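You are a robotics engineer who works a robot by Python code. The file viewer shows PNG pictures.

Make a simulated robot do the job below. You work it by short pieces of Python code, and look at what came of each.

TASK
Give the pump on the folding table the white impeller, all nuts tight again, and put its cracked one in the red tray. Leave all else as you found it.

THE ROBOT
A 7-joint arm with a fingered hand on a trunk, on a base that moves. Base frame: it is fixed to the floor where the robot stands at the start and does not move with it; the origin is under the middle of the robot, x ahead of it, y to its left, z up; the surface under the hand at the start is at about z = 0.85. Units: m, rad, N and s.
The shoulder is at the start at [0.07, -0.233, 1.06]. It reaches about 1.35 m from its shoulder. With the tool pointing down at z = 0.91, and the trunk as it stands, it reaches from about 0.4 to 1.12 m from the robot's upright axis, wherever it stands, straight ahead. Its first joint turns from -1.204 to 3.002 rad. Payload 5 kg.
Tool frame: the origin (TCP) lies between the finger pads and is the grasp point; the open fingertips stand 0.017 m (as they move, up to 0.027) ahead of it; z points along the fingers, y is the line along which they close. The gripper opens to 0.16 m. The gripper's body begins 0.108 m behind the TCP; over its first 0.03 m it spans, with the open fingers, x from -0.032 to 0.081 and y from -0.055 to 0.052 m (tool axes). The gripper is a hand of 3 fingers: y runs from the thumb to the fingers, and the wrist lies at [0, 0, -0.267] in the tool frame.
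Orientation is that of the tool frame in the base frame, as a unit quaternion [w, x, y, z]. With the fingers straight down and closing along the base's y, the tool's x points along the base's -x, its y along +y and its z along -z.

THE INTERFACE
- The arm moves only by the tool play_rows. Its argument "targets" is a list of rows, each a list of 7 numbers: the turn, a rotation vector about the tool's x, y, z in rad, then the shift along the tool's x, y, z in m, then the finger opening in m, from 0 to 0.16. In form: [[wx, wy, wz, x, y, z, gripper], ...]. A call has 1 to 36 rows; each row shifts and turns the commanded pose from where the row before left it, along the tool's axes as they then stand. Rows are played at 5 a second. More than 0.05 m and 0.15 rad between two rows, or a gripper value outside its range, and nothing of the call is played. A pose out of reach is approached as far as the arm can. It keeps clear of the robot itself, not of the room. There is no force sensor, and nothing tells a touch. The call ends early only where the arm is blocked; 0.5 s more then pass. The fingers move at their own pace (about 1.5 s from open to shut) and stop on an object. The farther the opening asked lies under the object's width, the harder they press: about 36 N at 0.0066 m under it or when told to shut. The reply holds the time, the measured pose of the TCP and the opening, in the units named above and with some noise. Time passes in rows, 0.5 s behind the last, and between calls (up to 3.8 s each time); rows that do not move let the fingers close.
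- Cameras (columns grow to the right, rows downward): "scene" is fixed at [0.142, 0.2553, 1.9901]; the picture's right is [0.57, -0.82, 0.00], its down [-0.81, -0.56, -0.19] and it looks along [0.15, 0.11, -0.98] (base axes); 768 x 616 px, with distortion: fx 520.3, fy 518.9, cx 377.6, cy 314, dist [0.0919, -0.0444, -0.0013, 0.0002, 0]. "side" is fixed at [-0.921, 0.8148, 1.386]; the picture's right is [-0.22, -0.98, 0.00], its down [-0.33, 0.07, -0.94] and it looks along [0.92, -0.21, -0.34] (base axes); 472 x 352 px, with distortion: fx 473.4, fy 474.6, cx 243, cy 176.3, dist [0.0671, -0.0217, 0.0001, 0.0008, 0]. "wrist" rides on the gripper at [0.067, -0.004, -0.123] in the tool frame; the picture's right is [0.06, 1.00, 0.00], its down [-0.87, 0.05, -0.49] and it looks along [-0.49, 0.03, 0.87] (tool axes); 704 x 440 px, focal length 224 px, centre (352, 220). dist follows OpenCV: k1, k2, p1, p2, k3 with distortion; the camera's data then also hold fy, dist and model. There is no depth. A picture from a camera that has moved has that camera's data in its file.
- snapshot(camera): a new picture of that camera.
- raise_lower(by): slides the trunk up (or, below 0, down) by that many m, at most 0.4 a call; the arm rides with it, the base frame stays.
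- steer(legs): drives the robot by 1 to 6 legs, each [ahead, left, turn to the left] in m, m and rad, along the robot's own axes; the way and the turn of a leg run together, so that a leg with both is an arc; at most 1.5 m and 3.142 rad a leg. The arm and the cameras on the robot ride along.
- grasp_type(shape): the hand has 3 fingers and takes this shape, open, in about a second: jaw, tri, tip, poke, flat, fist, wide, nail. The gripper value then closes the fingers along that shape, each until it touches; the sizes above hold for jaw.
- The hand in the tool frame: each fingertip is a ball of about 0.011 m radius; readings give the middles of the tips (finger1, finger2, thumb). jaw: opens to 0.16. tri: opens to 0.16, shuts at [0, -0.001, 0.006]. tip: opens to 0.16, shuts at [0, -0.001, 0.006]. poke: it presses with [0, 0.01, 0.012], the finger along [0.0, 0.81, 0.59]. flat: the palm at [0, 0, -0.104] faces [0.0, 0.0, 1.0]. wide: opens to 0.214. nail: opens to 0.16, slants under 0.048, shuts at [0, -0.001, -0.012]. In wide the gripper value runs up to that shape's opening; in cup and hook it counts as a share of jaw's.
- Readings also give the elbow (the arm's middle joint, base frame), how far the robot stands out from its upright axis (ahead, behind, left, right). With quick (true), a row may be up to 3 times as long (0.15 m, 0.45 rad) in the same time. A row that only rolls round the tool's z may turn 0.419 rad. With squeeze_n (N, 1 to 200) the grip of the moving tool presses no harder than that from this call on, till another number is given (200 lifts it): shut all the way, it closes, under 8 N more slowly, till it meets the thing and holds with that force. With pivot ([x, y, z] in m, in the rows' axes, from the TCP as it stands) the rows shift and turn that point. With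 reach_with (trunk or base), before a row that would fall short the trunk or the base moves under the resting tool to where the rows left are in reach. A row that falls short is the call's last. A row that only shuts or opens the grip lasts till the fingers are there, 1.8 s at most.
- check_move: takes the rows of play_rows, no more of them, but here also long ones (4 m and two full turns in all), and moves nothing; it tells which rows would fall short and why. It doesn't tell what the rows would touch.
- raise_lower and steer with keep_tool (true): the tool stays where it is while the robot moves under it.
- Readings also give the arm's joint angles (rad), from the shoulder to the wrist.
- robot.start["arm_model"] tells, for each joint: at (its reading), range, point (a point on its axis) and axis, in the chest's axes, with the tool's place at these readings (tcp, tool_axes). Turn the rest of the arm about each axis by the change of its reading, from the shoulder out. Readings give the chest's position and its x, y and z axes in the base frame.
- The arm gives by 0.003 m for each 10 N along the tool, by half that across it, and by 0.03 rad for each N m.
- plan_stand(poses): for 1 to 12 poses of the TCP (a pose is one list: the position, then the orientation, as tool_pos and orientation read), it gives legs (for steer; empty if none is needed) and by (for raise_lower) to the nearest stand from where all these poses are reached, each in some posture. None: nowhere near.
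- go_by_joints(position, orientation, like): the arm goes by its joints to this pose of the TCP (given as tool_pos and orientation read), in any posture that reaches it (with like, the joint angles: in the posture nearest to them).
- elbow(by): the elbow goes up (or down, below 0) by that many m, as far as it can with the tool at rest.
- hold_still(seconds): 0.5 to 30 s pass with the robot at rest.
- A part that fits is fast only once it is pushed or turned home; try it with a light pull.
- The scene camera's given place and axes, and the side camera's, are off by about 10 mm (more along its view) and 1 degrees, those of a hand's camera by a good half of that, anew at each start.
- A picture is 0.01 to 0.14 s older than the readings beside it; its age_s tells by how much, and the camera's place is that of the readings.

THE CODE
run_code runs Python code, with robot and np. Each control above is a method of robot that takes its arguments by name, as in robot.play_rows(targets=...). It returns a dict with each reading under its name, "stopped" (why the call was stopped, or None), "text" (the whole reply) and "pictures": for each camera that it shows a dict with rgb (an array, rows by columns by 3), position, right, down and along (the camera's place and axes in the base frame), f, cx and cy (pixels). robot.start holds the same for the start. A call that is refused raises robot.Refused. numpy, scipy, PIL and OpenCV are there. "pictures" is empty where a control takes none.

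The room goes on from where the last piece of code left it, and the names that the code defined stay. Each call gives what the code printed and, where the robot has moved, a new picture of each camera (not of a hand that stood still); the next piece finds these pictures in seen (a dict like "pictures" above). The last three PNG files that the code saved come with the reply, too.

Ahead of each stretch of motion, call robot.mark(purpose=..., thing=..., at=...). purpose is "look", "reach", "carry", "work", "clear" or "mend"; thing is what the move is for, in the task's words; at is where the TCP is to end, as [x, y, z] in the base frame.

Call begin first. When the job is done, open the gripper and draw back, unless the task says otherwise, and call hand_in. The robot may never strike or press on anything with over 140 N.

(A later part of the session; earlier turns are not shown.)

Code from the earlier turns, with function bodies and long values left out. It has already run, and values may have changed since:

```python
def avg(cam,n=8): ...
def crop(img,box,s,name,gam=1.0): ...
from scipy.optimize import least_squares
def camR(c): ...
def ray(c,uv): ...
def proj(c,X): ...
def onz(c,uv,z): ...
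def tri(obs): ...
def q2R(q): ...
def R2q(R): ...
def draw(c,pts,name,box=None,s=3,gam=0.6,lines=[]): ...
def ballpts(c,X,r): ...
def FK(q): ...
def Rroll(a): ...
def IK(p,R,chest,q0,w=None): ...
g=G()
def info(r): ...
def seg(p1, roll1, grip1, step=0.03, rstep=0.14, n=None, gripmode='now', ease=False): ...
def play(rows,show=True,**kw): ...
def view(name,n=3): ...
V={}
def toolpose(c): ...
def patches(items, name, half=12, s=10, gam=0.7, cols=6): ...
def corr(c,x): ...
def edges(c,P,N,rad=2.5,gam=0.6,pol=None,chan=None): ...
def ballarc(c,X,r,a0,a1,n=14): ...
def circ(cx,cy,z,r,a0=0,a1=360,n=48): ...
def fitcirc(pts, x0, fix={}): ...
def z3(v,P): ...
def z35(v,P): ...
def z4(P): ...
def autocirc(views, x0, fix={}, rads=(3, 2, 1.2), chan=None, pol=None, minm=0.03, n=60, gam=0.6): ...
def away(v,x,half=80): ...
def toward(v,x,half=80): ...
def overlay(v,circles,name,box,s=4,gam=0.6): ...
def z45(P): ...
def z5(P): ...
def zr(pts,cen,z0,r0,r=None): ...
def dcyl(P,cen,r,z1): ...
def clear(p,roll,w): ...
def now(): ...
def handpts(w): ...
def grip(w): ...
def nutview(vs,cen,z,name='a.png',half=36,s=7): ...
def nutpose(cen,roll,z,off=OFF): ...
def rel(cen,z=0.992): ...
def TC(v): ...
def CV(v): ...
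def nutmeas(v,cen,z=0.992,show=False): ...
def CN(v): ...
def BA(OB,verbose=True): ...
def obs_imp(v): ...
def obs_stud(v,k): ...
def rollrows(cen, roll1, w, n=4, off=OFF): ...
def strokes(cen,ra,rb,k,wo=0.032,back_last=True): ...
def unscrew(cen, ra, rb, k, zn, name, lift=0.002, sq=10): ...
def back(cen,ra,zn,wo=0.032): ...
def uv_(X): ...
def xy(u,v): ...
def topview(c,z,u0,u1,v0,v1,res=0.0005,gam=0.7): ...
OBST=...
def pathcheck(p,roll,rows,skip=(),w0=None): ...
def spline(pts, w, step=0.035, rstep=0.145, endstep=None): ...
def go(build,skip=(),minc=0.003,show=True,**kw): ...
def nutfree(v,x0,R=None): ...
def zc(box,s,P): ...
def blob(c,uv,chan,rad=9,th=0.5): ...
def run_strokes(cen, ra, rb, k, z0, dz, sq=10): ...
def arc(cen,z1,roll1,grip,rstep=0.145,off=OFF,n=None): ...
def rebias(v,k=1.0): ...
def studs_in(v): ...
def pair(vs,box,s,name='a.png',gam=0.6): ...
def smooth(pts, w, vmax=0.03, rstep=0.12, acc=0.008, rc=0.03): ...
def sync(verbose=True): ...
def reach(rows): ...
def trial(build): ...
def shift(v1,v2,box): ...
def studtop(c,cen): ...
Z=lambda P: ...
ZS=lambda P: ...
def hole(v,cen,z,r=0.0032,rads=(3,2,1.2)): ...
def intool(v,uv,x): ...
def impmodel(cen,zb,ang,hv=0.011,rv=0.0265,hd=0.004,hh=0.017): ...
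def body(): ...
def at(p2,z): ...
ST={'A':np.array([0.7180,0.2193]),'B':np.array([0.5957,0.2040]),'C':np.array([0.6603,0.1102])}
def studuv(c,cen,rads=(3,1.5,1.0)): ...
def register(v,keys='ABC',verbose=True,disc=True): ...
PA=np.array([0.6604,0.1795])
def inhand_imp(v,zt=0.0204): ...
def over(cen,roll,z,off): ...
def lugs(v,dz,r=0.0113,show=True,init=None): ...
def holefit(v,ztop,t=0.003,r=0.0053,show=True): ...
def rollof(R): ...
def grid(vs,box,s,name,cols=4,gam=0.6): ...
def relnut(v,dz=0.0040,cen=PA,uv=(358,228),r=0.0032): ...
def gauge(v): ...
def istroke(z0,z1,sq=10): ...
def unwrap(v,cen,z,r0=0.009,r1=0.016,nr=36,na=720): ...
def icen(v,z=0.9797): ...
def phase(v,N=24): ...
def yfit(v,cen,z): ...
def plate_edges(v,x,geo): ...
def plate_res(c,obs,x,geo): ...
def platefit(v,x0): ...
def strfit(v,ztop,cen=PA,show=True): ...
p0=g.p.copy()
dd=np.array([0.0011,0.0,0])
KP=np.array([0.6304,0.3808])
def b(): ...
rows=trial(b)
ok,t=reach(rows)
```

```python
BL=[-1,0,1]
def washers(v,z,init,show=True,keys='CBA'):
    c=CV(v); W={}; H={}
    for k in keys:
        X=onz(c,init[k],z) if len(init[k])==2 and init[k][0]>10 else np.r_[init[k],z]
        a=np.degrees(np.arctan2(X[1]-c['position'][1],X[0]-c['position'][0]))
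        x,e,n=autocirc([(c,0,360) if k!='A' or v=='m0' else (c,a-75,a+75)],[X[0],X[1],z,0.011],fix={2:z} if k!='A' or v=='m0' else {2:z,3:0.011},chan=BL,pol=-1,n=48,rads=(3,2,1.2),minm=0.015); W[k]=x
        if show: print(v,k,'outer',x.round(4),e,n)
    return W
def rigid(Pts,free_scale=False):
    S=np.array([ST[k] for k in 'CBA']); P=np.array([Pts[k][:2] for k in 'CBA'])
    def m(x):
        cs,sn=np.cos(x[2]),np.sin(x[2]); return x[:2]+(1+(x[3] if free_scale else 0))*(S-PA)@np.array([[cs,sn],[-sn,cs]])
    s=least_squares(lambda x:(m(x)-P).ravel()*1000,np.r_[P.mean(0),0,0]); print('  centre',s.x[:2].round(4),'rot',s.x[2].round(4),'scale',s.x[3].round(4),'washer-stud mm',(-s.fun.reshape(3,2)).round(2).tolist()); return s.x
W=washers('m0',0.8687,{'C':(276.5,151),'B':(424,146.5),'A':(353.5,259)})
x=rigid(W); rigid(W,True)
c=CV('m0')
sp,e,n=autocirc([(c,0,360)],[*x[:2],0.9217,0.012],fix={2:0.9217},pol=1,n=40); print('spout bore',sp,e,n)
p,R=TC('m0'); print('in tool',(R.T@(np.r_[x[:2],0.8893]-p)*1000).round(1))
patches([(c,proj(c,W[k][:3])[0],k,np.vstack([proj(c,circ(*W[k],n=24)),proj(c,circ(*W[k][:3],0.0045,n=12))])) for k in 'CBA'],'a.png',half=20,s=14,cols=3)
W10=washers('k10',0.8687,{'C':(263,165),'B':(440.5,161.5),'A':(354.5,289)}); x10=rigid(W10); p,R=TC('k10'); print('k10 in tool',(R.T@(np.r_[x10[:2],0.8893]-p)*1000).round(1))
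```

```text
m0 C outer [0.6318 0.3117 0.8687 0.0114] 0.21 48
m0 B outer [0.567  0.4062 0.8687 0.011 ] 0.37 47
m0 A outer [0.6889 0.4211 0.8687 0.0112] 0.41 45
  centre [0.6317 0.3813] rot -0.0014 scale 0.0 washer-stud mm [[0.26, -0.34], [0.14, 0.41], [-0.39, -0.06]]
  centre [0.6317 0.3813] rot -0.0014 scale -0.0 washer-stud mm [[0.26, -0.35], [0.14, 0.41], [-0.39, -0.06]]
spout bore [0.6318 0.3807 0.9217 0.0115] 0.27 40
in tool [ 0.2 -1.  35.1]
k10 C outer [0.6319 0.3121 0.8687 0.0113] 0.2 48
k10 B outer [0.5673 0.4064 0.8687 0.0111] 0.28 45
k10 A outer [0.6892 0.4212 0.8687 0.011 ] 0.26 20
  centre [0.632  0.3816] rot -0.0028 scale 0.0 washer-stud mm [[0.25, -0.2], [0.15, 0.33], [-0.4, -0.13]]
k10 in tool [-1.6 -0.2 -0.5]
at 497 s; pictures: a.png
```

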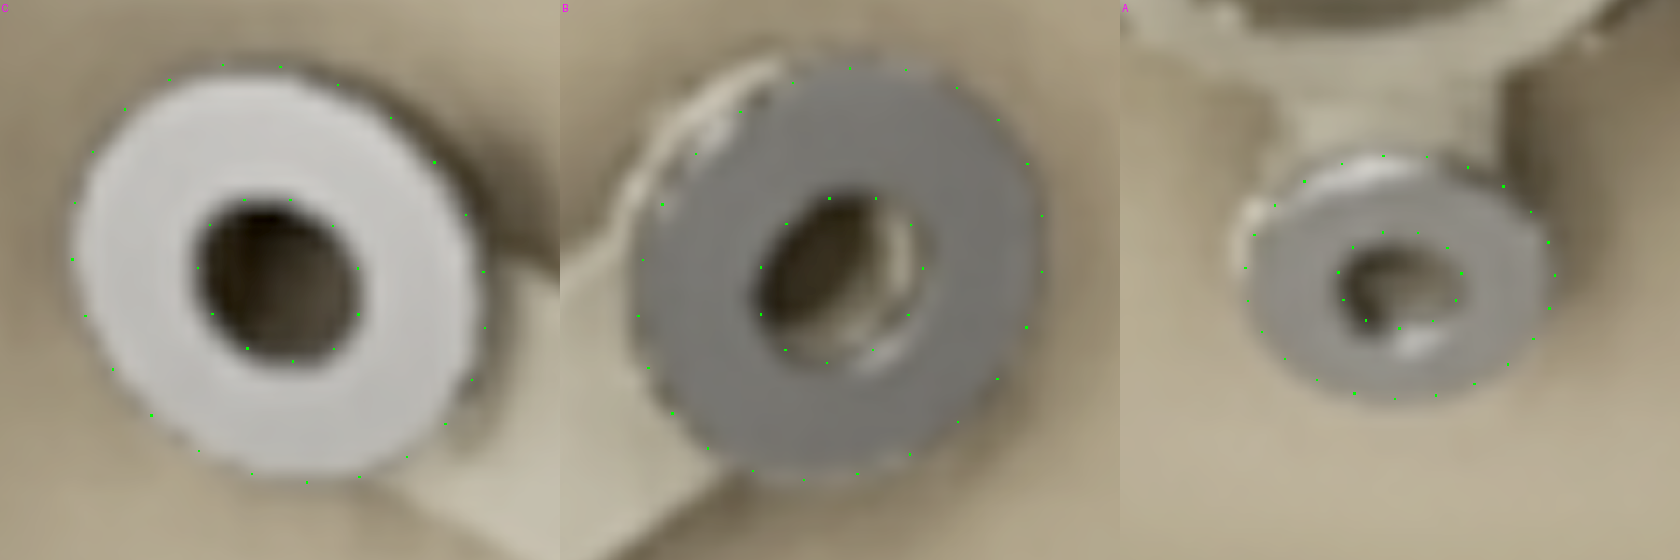

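```python
d=g.R@np.array([0.0009,-0.0013,0.0352]); p0=g.p.copy()
r=play(seg(p0+d*0.3,-0.52,0.079,n=1)+seg(p0+d*0.62,-0.52,0.079,n=1)+seg(p0+d*0.87,-0.52,0.079,n=1)+seg(p0+d,-0.52,0.079,n=1))
WI={k:W[k][:2] for k in 'CBA'}
view('m1',4); x1=rigid(washers('m1',0.8687,WI,False)); p,R=TC('m1'); d=R.T@(np.r_[x1[:2],0.8893]-p); print('in tool',(d*1000).round(1))
if np.abs(d).max()<0.0025:
    robot.mark(purpose='carry',thing='pump cover with its washers',at=[float(PA[0]),float(PA[1]),0.999])
    r=play(grip(0.0),squeeze_n=13); view('m2',4); rigid(washers('m2',0.8687,WI,False))
    grid(['k9','m2'],(220,110,490,350),3.4,'a.png',cols=2)
```

```text
t 498.6 pos [0.6305, 0.3806, 0.8892] cmd [0.6306 0.3795 0.8841] roll -0.52 dR [-0.003  0.003 -0.008] w 0.0778 stop None
  tips [[0.0149, 0.0483, 0.0063], [-0.0151, 0.0502, 0.0061], [0.0, -0.0507, 0.005]] q [2.185, -0.298, -1.902, 1.417, -1.133, 0.654, 1.253]
  centre [0.6311 0.3813] rot -0.0004 scale 0.0 washer-stud mm [[0.24, -0.22], [0.16, 0.33], [-0.4, -0.12]]
in tool [-0.7  0.4 -0.1]
t 500.4 pos [0.6304, 0.3807, 0.8891] cmd [0.6306 0.3795 0.8841] roll -0.52 dR [-0.003  0.003 -0.008] w 0.0555 stop None
  tips [[0.0148, 0.0377, 0.0068], [-0.0147, 0.0389, 0.0062], [0.0005, -0.0392, 0.0053]] q [2.185, -0.298, -1.902, 1.417, -1.133, 0.654, 1.253]
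  centre [0.6304 0.3826] rot 0.0061 scale 0.0 washer-stud mm [[0.26, -0.2], [0.05, 0.34], [-0.31, -0.13]]
at 500 s; pictures: scene, wrist, side, a.png
```

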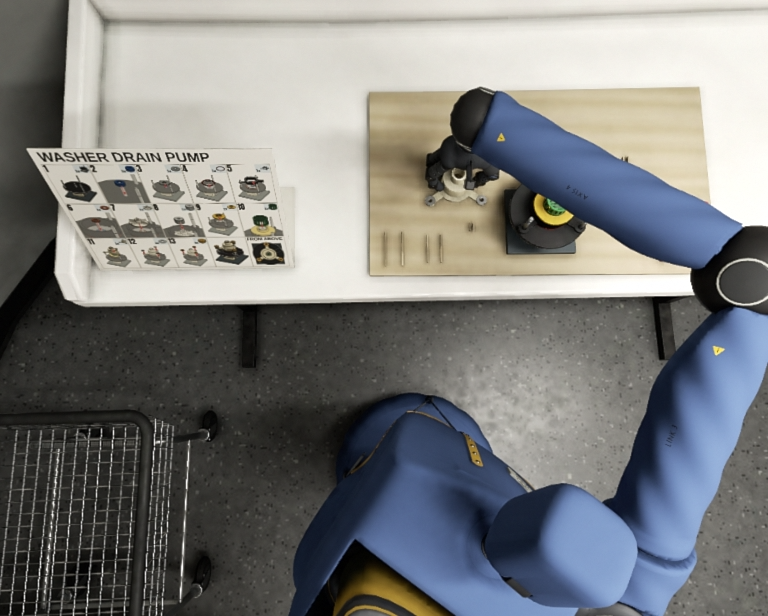

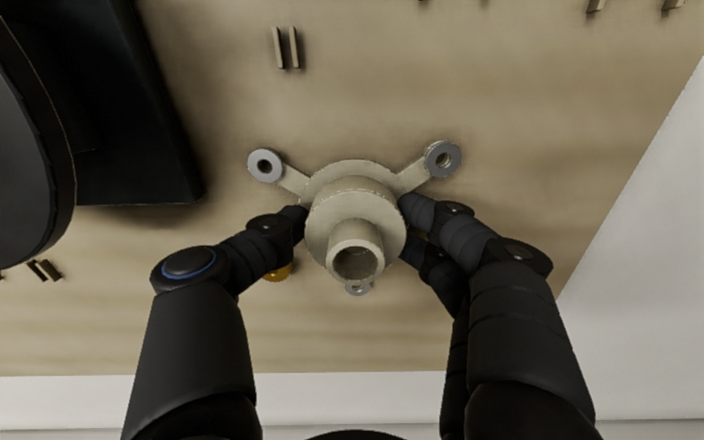

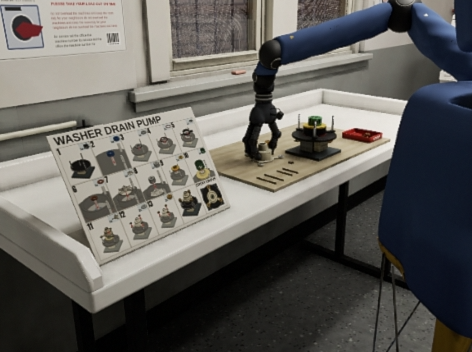

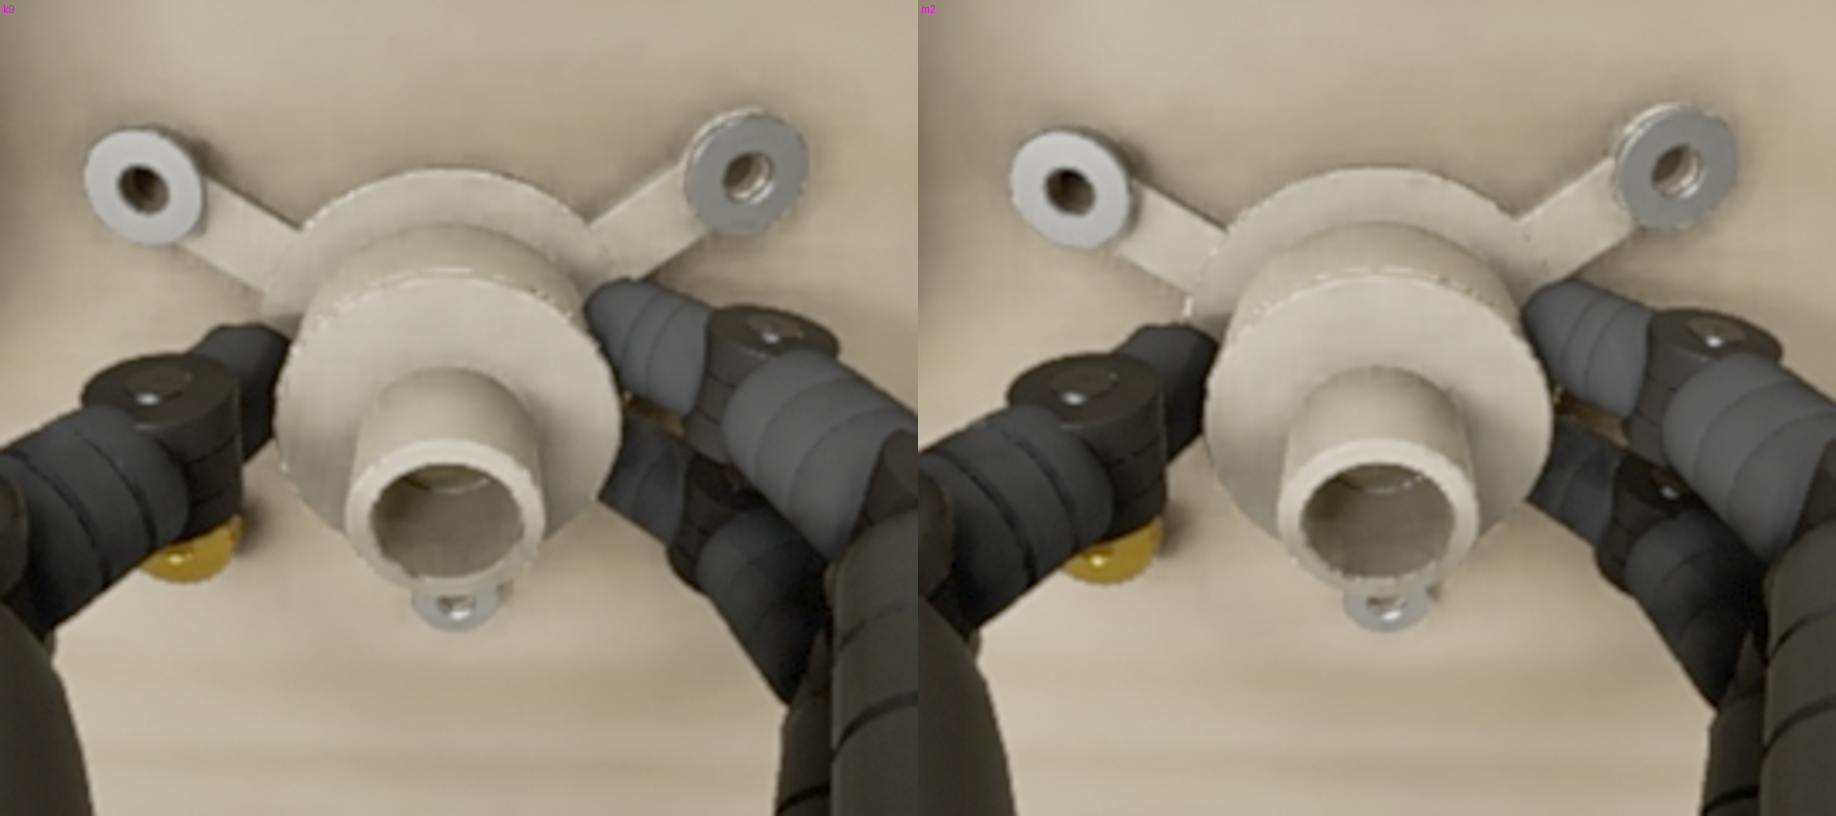

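```python
r=play(seg(g.p+[0,0,0.003],-0.52,0.0,n=1)+seg(g.p+[0,0,0.012],-0.52,0.0,n=2)); view('m3',4)
p,R=TC('m3'); x3=rigid(washers('m3',p[2]-0.0205,WI,False)); KO=(R.T@np.r_[x3[:2]-p[:2],0])[:2]; print('offset in tool',KO*1000, shift('m2','m3',(325,215,390,285)))
OBST.pop('cdome',None); OBST.pop('cspout',None)
g.b=np.array([-0.0003,-0.0003,0.0056])
RK=-0.52+0.006
def b():
    p0=g.p.copy()
    return smooth([(p0+[0,-0.004,0.085],-0.52),(at(KP+(PA-KP)*0.14,1.048),-0.52),(over(PA,RK,1.049,KO),RK),(over(PA,RK,1.034,KO),RK)],0.0,vmax=0.018,acc=0.0035,rc=0.03)
rows=trial(b); ok,t=reach(rows); print(len(rows),ok,t)
P=g.p+g.b; R=g.R; S3=np.array([ST[k] for k in 'CBA'])-PA
for row in rows:
    P=P+R@np.array(row[3:6]); zb=P[2]-0.0295
    pts=[(P[:2]+s*f,0.012) for s in S3 for f in (1,0.75)]+[(P[:2],0.041)]
    dm=min(np.hypot(max(np.linalg.norm(q-np.array(cc))-rq-rr,0),max(zb-zz,0)) for q,rq in pts for cc,rr,zz in OBST.values())
    print(P.round(3),round(dm,3),end=' | ')
```

```text
t 501.5 pos [0.6305, 0.3798, 0.9049] cmd [0.6306 0.3795 0.8991] roll -0.52 dR [-0.003  0.003 -0.008] w 0.0555 stop None
  tips [[0.0148, 0.0377, 0.0068], [-0.0147, 0.0389, 0.0062], [0.0005, -0.0392, 0.0053]] q [2.201, -0.295, -1.894, 1.408, -1.145, 0.674, 1.241]
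  centre [0.6312 0.3821] rot 0.007 scale 0.0 washer-stud mm [[0.27, -0.41], [-0.13, 0.42], [-0.14, -0.01]]
offset in tool [-0.945   1.6685] (array([0.07, 0.03]), 0.995)
23 True every row is in reach
fingertips at the last pose, as now bent (base frame): [[0.629, 0.204, 1.027], [0.654, 0.22, 1.027], [0.679, 0.144, 1.028]]
[0.63  0.379 0.907] 0.041 | [0.63  0.379 0.913] 0.041 | [0.63  0.378 0.922] 0.04 | [0.63  0.378 0.935] 0.04 | [0.63  0.377 0.951] 0.038 | [0.631 0.375 0.968] 0.037 | [0.631 0.372 0.985] 0.039 | [0.632 0.368 1.002] 0.048 | [0.632 0.364 1.019] 0.06 | [0.635 0.351 1.031] 0.06 | [0.637 0.336 1.039] 0.054 | [0.639 0.32  1.044] 0.041 | [0.642 0.302 1.047] 0.028 | [0.645 0.285 1.048] 0.022 | [0.647 0.268 1.048] 0.022 | [0.65  0.251 1.049] 0.022 | [0.652 0.233 1.048] 0.022 | [0.655 0.216 1.048] 0.021 | [0.657 0.2   1.047] 0.02 | [0.659 0.188 1.045] 0.017 | [0.661 0.18  1.042] 0.014 | [0.661 0.178 1.036] 0.009 | [0.661 0.178 1.034] 0.006 |
at 501 s; pictures: scene, wrist, side
```

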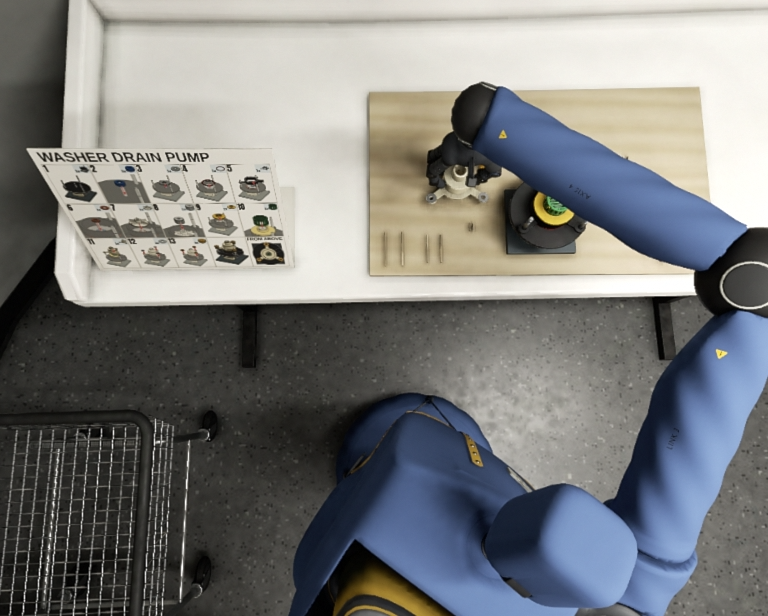

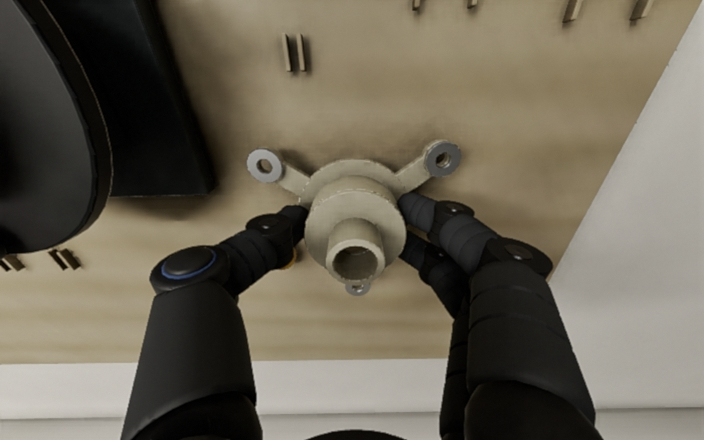

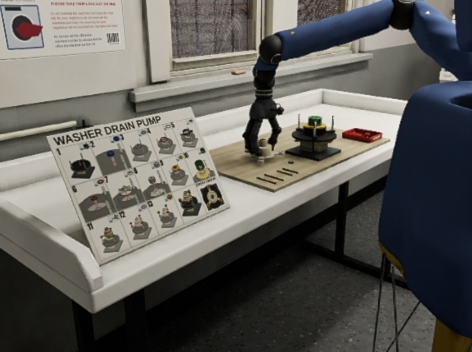

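```python
r=play(b()); view('m4',6); rebias('m4'); register('m4')
p,R=TC('m4'); p=p+V['m4']['shift']
WS={k:np.array(ST[k]) for k in 'CBA'}
W=washers('m4',p[2]-0.0205,WS); x4=rigid(W); rigid(W,True); print('rel PA',((x4[:2]-PA)*1000).round(2))
register('k4'); p,R=TC('k4'); p=p+V['k4']['shift']; Wk=washers('k4',p[2]-0.0205,WS,False); xk=rigid(Wk); rigid(Wk,True); print('k4 rel PA',((xk[:2]-PA)*1000).round(2))
grid(['k4','m4'],(220,110,490,350),3.4,'a.png',cols=2)
```

```text
t 506.3 pos [0.6612, 0.1789, 1.0336] cmd [0.6607 0.1779 1.0284] roll -0.514 dR [-0.001  0.004 -0.002] w 0.0557 stop None
  tips [[0.0148, 0.0377, 0.0068], [-0.0147, 0.0389, 0.0062], [0.0005, -0.0392, 0.0053]] q [2.358, 0.047, -1.901, 1.644, -1.223, 0.763, 1.087]
bias mm [0.9 0.2 5.6] tilt [-0.001   0.0041 -0.0036]
m4 shift [-0.2   0.33  0.  ] [] 53 res [ 0.2 -0.2]
m4 C outer [0.662  0.1109 1.0135 0.0112] 0.12 48
m4 B outer [0.5961 0.2046 1.0135 0.0112] 0.3 47
m4 A outer [0.7177 0.2201 1.0135 0.011 ] 0.28 20
  centre [0.6611 0.1802] rot 0.007 scale 0.0 washer-stud mm [[0.54, -0.0], [0.04, 0.49], [-0.58, -0.49]]
  centre [0.6611 0.1802] rot 0.007 scale -0.003 washer-stud mm [[0.55, -0.21], [-0.15, 0.57], [-0.4, -0.36]]
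rel PA [0.71 0.74]
k4 shift [ 0.4  -1.31 -1.96] ['A'] 56 res [-4.3 -1.2 -0.2 -7.5]
  centre [0.6599 0.176 ] rot -0.0053 scale 0.0 washer-stud mm [[0.81, 0.35], [0.96, 0.67], [-1.76, -1.02]]
  centre [0.6599 0.176 ] rot -0.0053 scale -0.0146 washer-stud mm [[0.84, -0.64], [0.05, 1.05], [-0.88, -0.41]]
k4 rel PA [-0.47 -3.46]
at 506 s; pictures: scene, wrist, side, a.png
```

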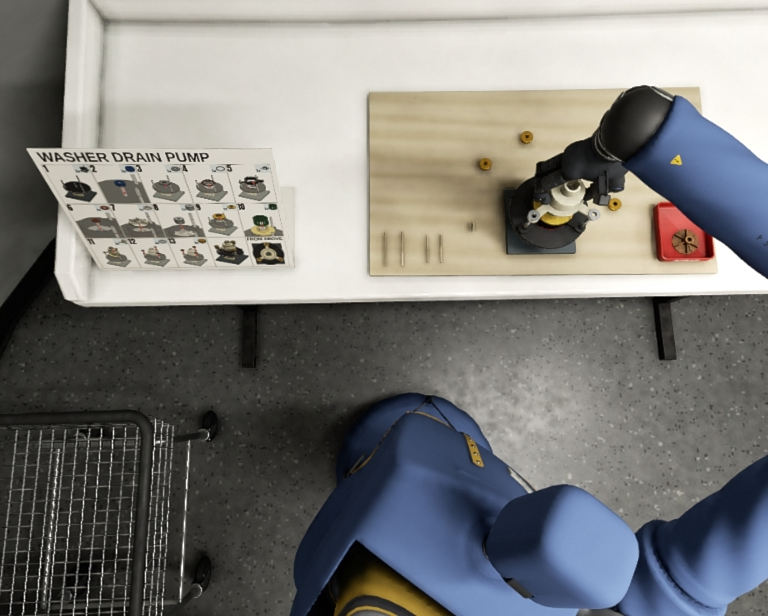

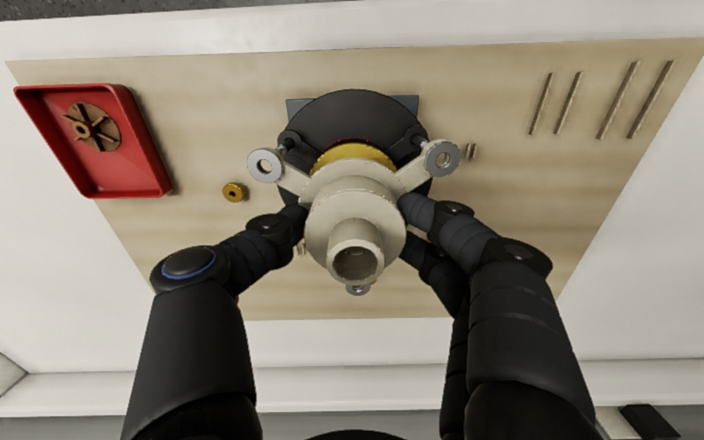

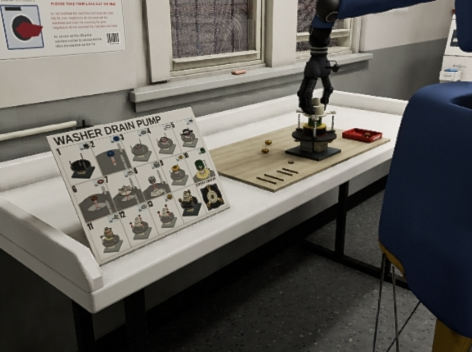

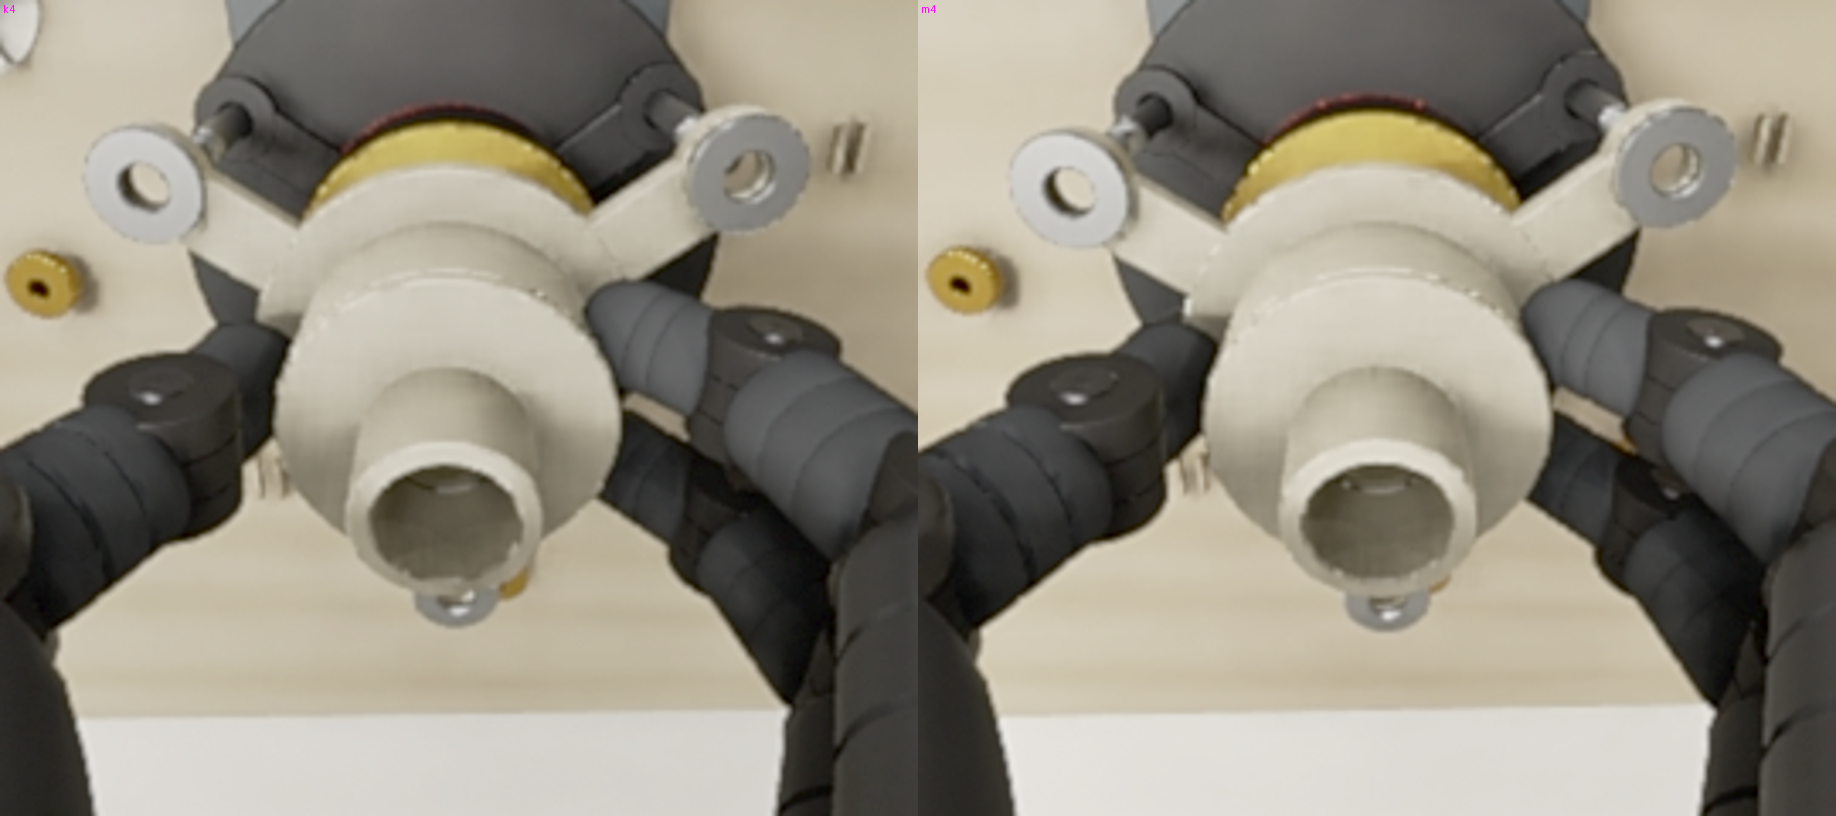

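```python
RK=-0.510
r=play(seg(g.p+[-0.0007,-0.0008,-0.0055],RK,0.0,n=2)); view('m5',8); register('m5',keys='')
p,R=TC('m5'); p=p+V['m5']['shift']
W=washers('m5',p[2]-0.0205,WS); x5=rigid(W); print('rel PA',((x5[:2]-PA)*1000).round(2),p)
c=CV('m5')
patches([(c,proj(c,W[k][:3])[0],k,np.vstack([proj(c,circ(*W[k],n=24)),proj(c,circ(*ST[k],0.9975,0.0036,n=14))])) for k in 'CBA'],'a.png',half=22,s=13,cols=3)
```

```text
t 507.2 pos [0.6599, 0.1779, 1.0282] cmd [0.66   0.1771 1.0229] roll -0.51 dR [-0.001  0.002 -0.007] w 0.0557 stop None
  tips [[0.0148, 0.0377, 0.0068], [-0.0147, 0.0389, 0.0062], [0.0005, -0.0392, 0.0053]] q [2.349, 0.052, -1.897, 1.653, -1.222, 0.752, 1.105]
m5 shift [-0.74 -0.29 -0.2 ] [] 52 res [0.4 0.2]
m5 C outer [0.6601 0.1103 1.0068 0.0112] 0.16 48
m5 B outer [0.595  0.2044 1.0068 0.0111] 0.28 45
m5 A outer [0.7166 0.2193 1.0068 0.011 ] 0.24 20
  centre [0.6597 0.1797] rot 0.0007 scale 0.0 washer-stud mm [[0.38, -0.07], [0.2, 0.4], [-0.58, -0.33]]
rel PA [-0.66  0.15] [0.6601 0.1778 1.0273]
at 507 s; pictures: scene, wrist, side, a.png
```

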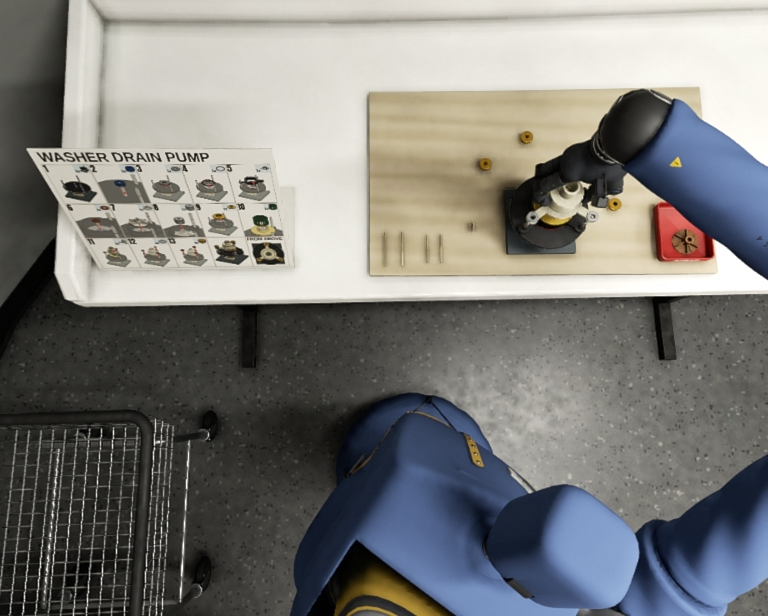

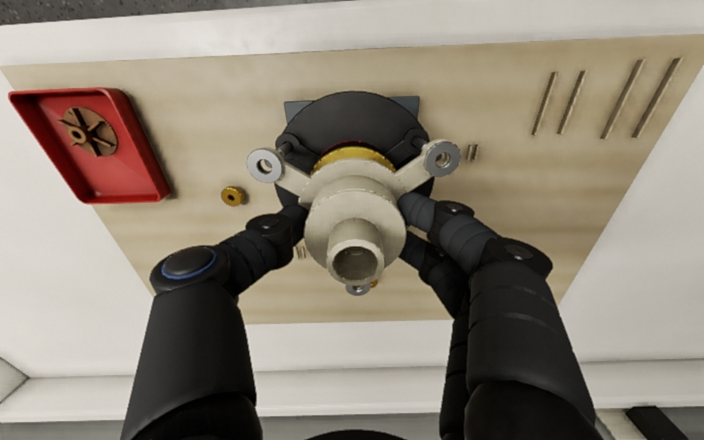

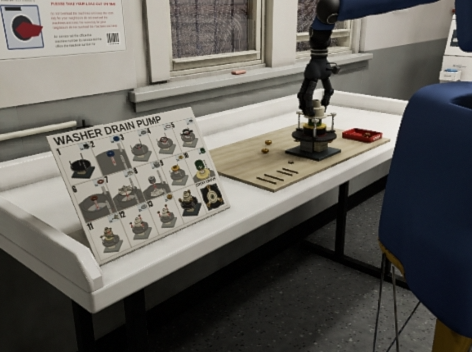

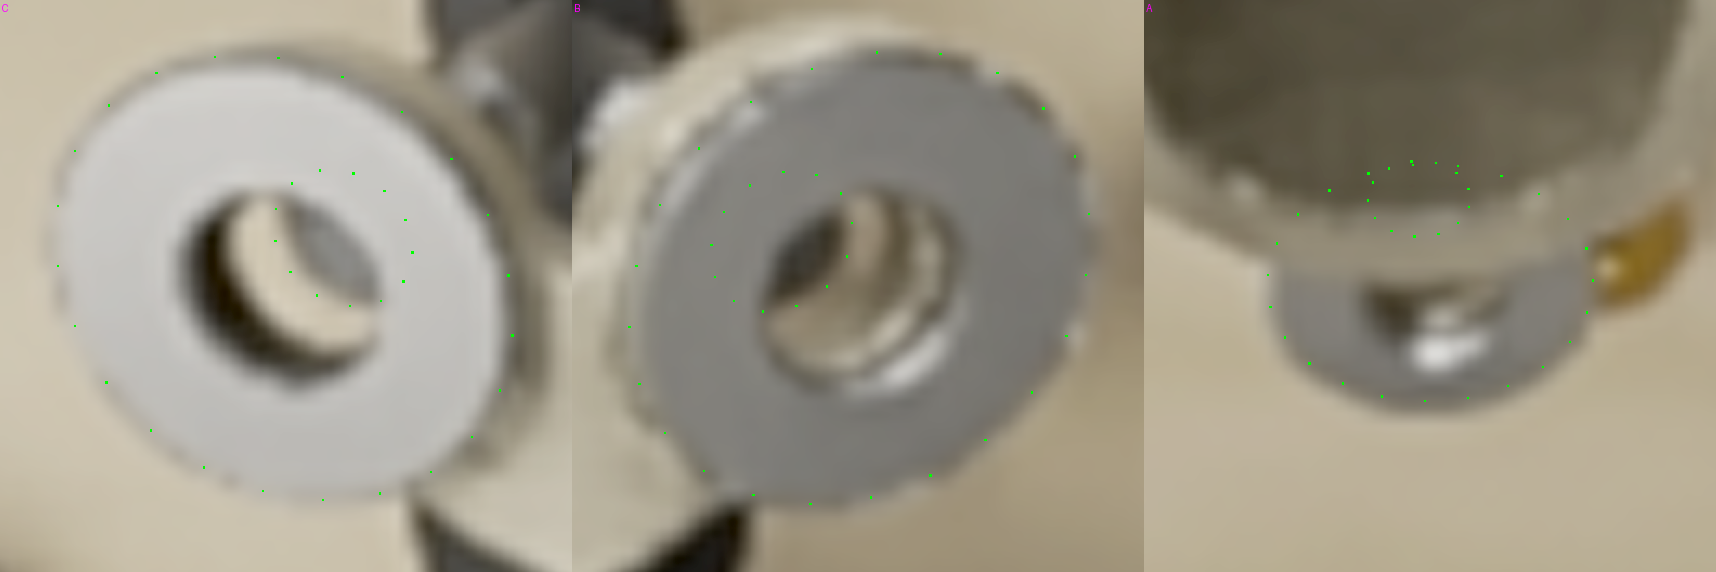

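```python
p0=g.p.copy(); dd=np.array([0.0006,-0.0001,0])
r=play(seg(p0+dd+[0,0,-0.0008],RK,0.0,n=1)+seg(p0+dd+[0,0,-0.005],RK,0.0,n=3)); view('m6',6); register('m6',keys='')
p,R=TC('m6'); p=p+V['m6']['shift']
W=washers('m6',p[2]-0.0205,WS); x6=rigid(W); print('rel PA',((x6[:2]-PA)*1000).round(2),p, shift('m5','m6',(325,215,390,285)))
def kview(v,W):
    c=CV(v); patches([(c,proj(c,W[k][:3])[0],k,np.vstack([proj(c,circ(*W[k],n=24)),proj(c,circ(*ST[k],0.9975,0.0036,n=14))])) for k in 'CBA'],'a.png',half=22,s=13,cols=3)
kview('m6',W)
```

```text
t 508.1 pos [0.6609, 0.1757, 1.0229] cmd [0.6606 0.177  1.0179] roll -0.51 dR [ 0.003  0.005 -0.009] w 0.0557 stop None
  tips [[0.0148, 0.0377, 0.0068], [-0.0147, 0.0389, 0.0062], [0.0005, -0.0392, 0.0053]] q [2.344, 0.054, -1.897, 1.656, -1.218, 0.745, 1.108]
m6 shift [-0.12  0.74  0.06] [] 53 res [ 0.1 -0.4]
m6 C outer [0.6603 0.1092 1.0028 0.0112] 0.18 48
m6 B outer [0.5957 0.2039 1.0028 0.0111] 0.33 47
m6 A outer [0.7167 0.2178 1.0028 0.011 ] 0.31 19
  centre [0.6601 0.1786] rot -0.0039 scale 0.0 washer-stud mm [[0.63, -0.1], [0.37, 0.66], [-1.0, -0.56]]
rel PA [-0.33 -0.88] [0.6608 0.1766 1.0233] (array([0.14, 0.37]), 0.993)
at 508 s; pictures: scene, wrist, side, a.png
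```

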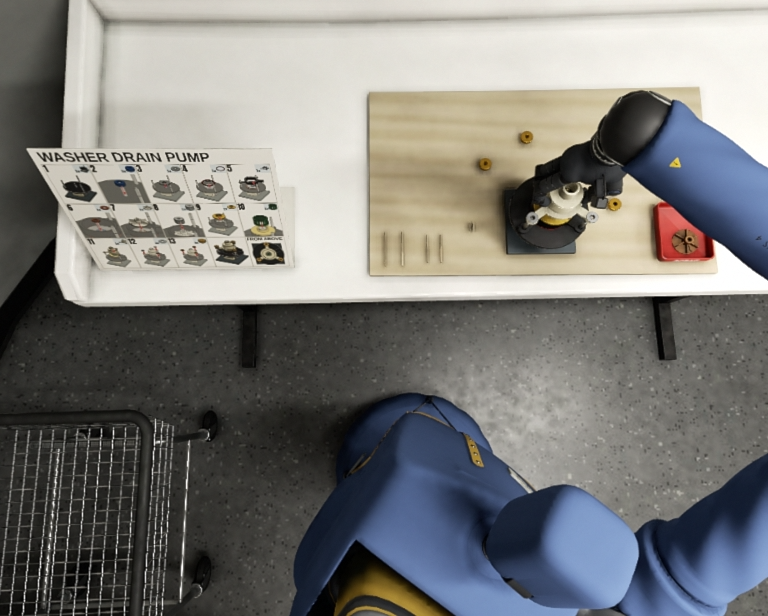

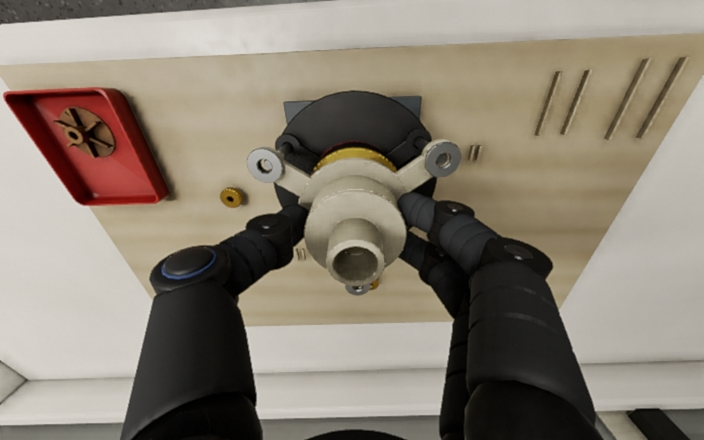

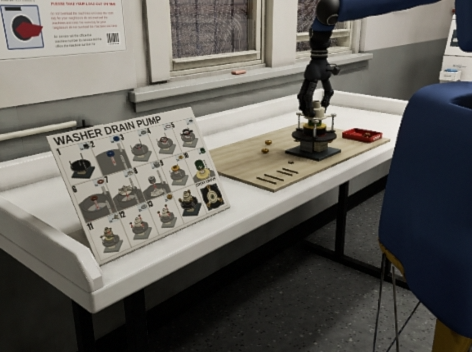

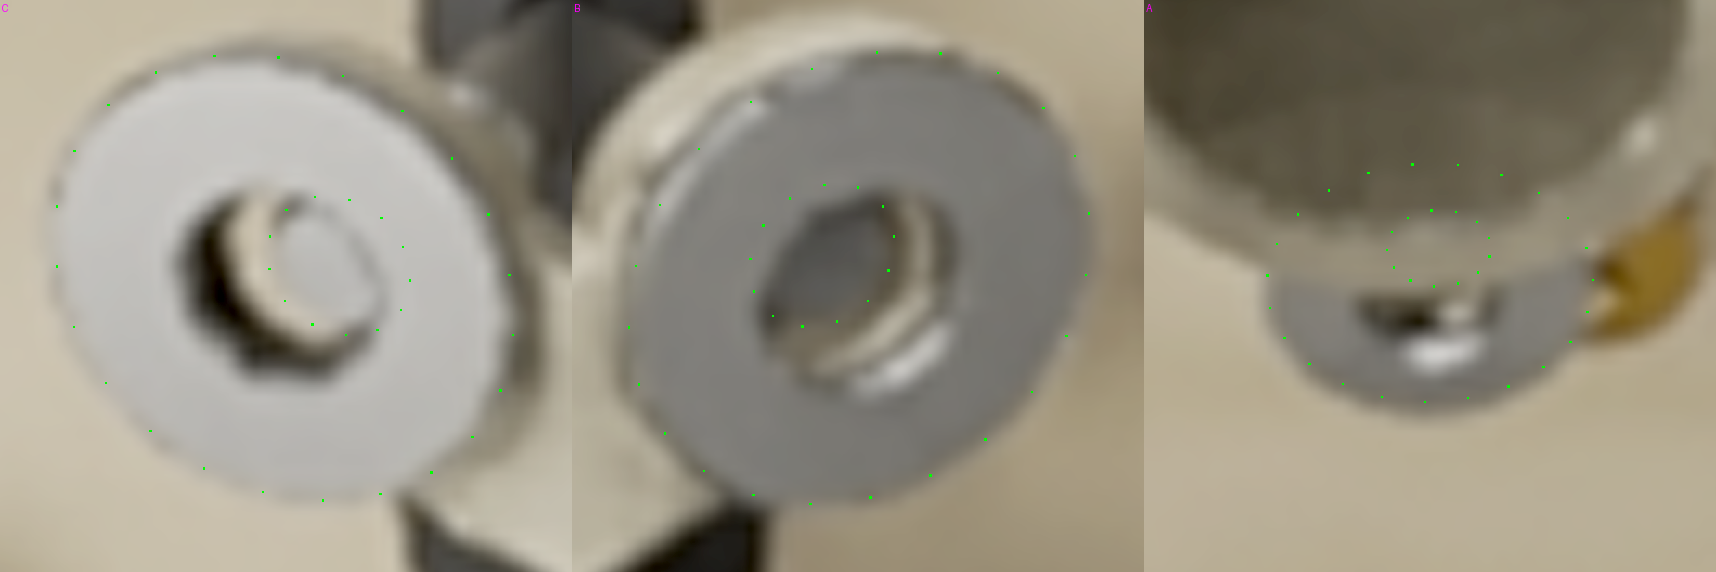

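```python
p0=g.p.copy(); dd=np.array([0.0004,0.0007,0]); RK=-0.513
r=play(seg(p0+dd+[0,0,-0.001],RK,0.0,n=1)+seg(p0+dd+[0,0,-0.0075],RK,0.0,n=5)); view('m7',6); register('m7',keys='CB')
p,R=TC('m7'); p=p+V['m7']['shift']
W=washers('m7',p[2]-0.0205,WS); x7=rigid(W); print('rel PA',((x7[:2]-PA)*1000).round(2),p, shift('m6','m7',(325,215,390,285)))
kview('m7',W)
```

```text
t 509.6 pos [0.6619, 0.177, 1.0162] cmd [0.661  0.1777 1.0104] roll -0.513 dR [ 0.001  0.002 -0.012] w 0.0557 stop None
  tips [[0.0148, 0.0377, 0.0068], [-0.0147, 0.0389, 0.0062], [0.0005, -0.0392, 0.0053]] q [2.335, 0.052, -1.897, 1.662, -1.216, 0.735, 1.114]
m7 shift [-0.34  0.97 -0.74] ['C', 'B'] 58 res [ 0.3  1.8 -0.3 -4.5  0.3 -0.5]
m7 C outer [0.6607 0.1096 0.9952 0.0112] 0.14 46
m7 B outer [0.5961 0.2045 0.9952 0.011 ] 0.29 46
m7 A outer [0.7165 0.2185 0.9952 0.011 ] 0.42 18
  centre [0.6603 0.1792] rot -0.002 scale 0.0 washer-stud mm [[0.65, -0.3], [0.66, 0.8], [-1.31, -0.5]]
rel PA [-0.12 -0.27] [0.6613 0.1772 1.0157] (array([0.08, 0.49]), 0.993)
at 510 s; pictures: scene, wrist, side, a.png
```

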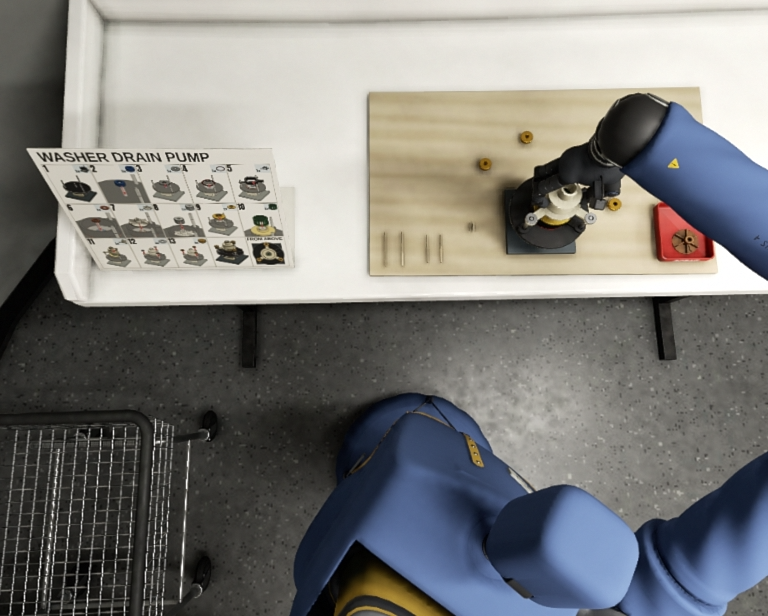

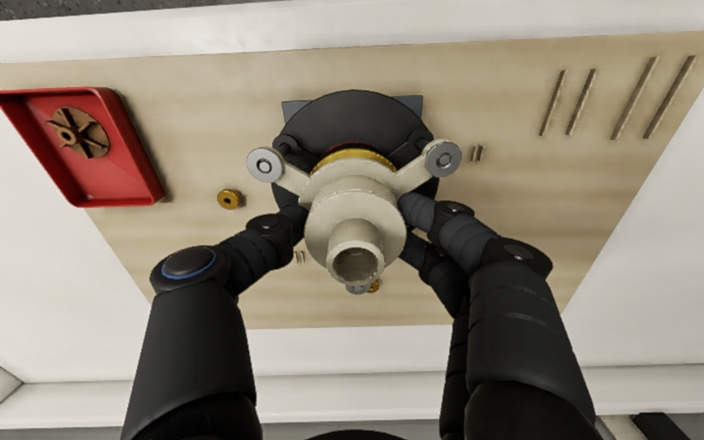

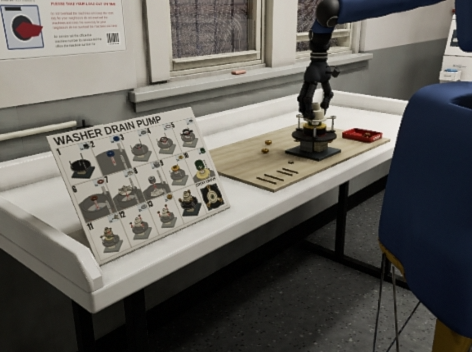

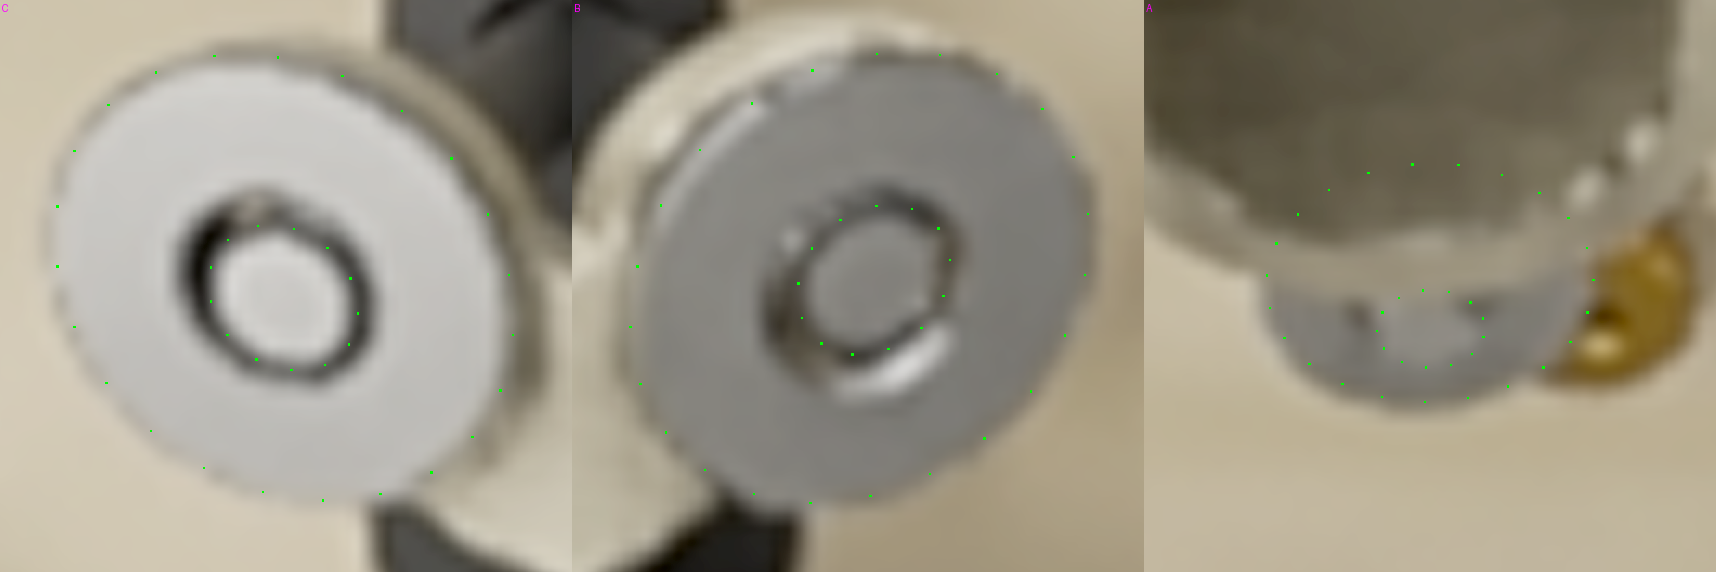

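```python
p0=g.p.copy()
r=play(seg(p0+[0,0,-0.013],RK,0.0,n=4)+seg(p0+[0,0,-0.0178],RK,0.0,n=3)); view('m8',6); register('m8')
p,R=TC('m8'); p=p+V['m8']['shift']; print(p, shift('m7','m8',(325,215,390,285)))
register('k2'); print(TC('k2')[0]+V['k2']['shift'])
def spout(v):
    x,e,n=autocirc([(v,0,360)],[*PA,1.031,0.0115],fix={3:0.0115},pol=1,n=40); print(v,'spout',x.round(4),e,n)
spout('k1'); spout('k2'); spout('m8')
grid(['k2','m8'],(220,110,490,350),3.4,'a.png',cols=2)
```

```text
t 511.3 pos [0.6611, 0.1774, 0.9985] cmd [0.661  0.1777 0.9926] roll -0.513 dR [ 0.004 -0.001 -0.006] w 0.0556 stop None
  tips [[0.0148, 0.0377, 0.0068], [-0.0147, 0.0389, 0.0062], [0.0005, -0.0392, 0.0053]] q [2.32, 0.056, -1.904, 1.686, -1.189, 0.705, 1.136]
m8 shift [-0.27 -0.11  0.25] ['B', 'C'] 56 res [ 0.1  1.5 -0.3 -0.9  0.7 -0.1]
[0.6609 0.1774 0.9983] (array([ 0.24, -0.57]), 0.986)
k2 shift [ 0.22 -0.35  0.2 ] ['A', 'B', 'C'] 55 res [ 1.1 -0.1 -0.2  0.4 -0.6  0.   0.5  0.1]
[0.6589 0.179  0.9989]
k1 spout [0.6596 0.1786 1.03   0.0115] 0.23 38
k2 spout [0.6606 0.1787 1.0296 0.0115] 0.24 35
m8 spout [0.6607 0.1794 1.0299 0.0115] 0.19 35
at 511 s; pictures: scene, wrist, side, a.png
```

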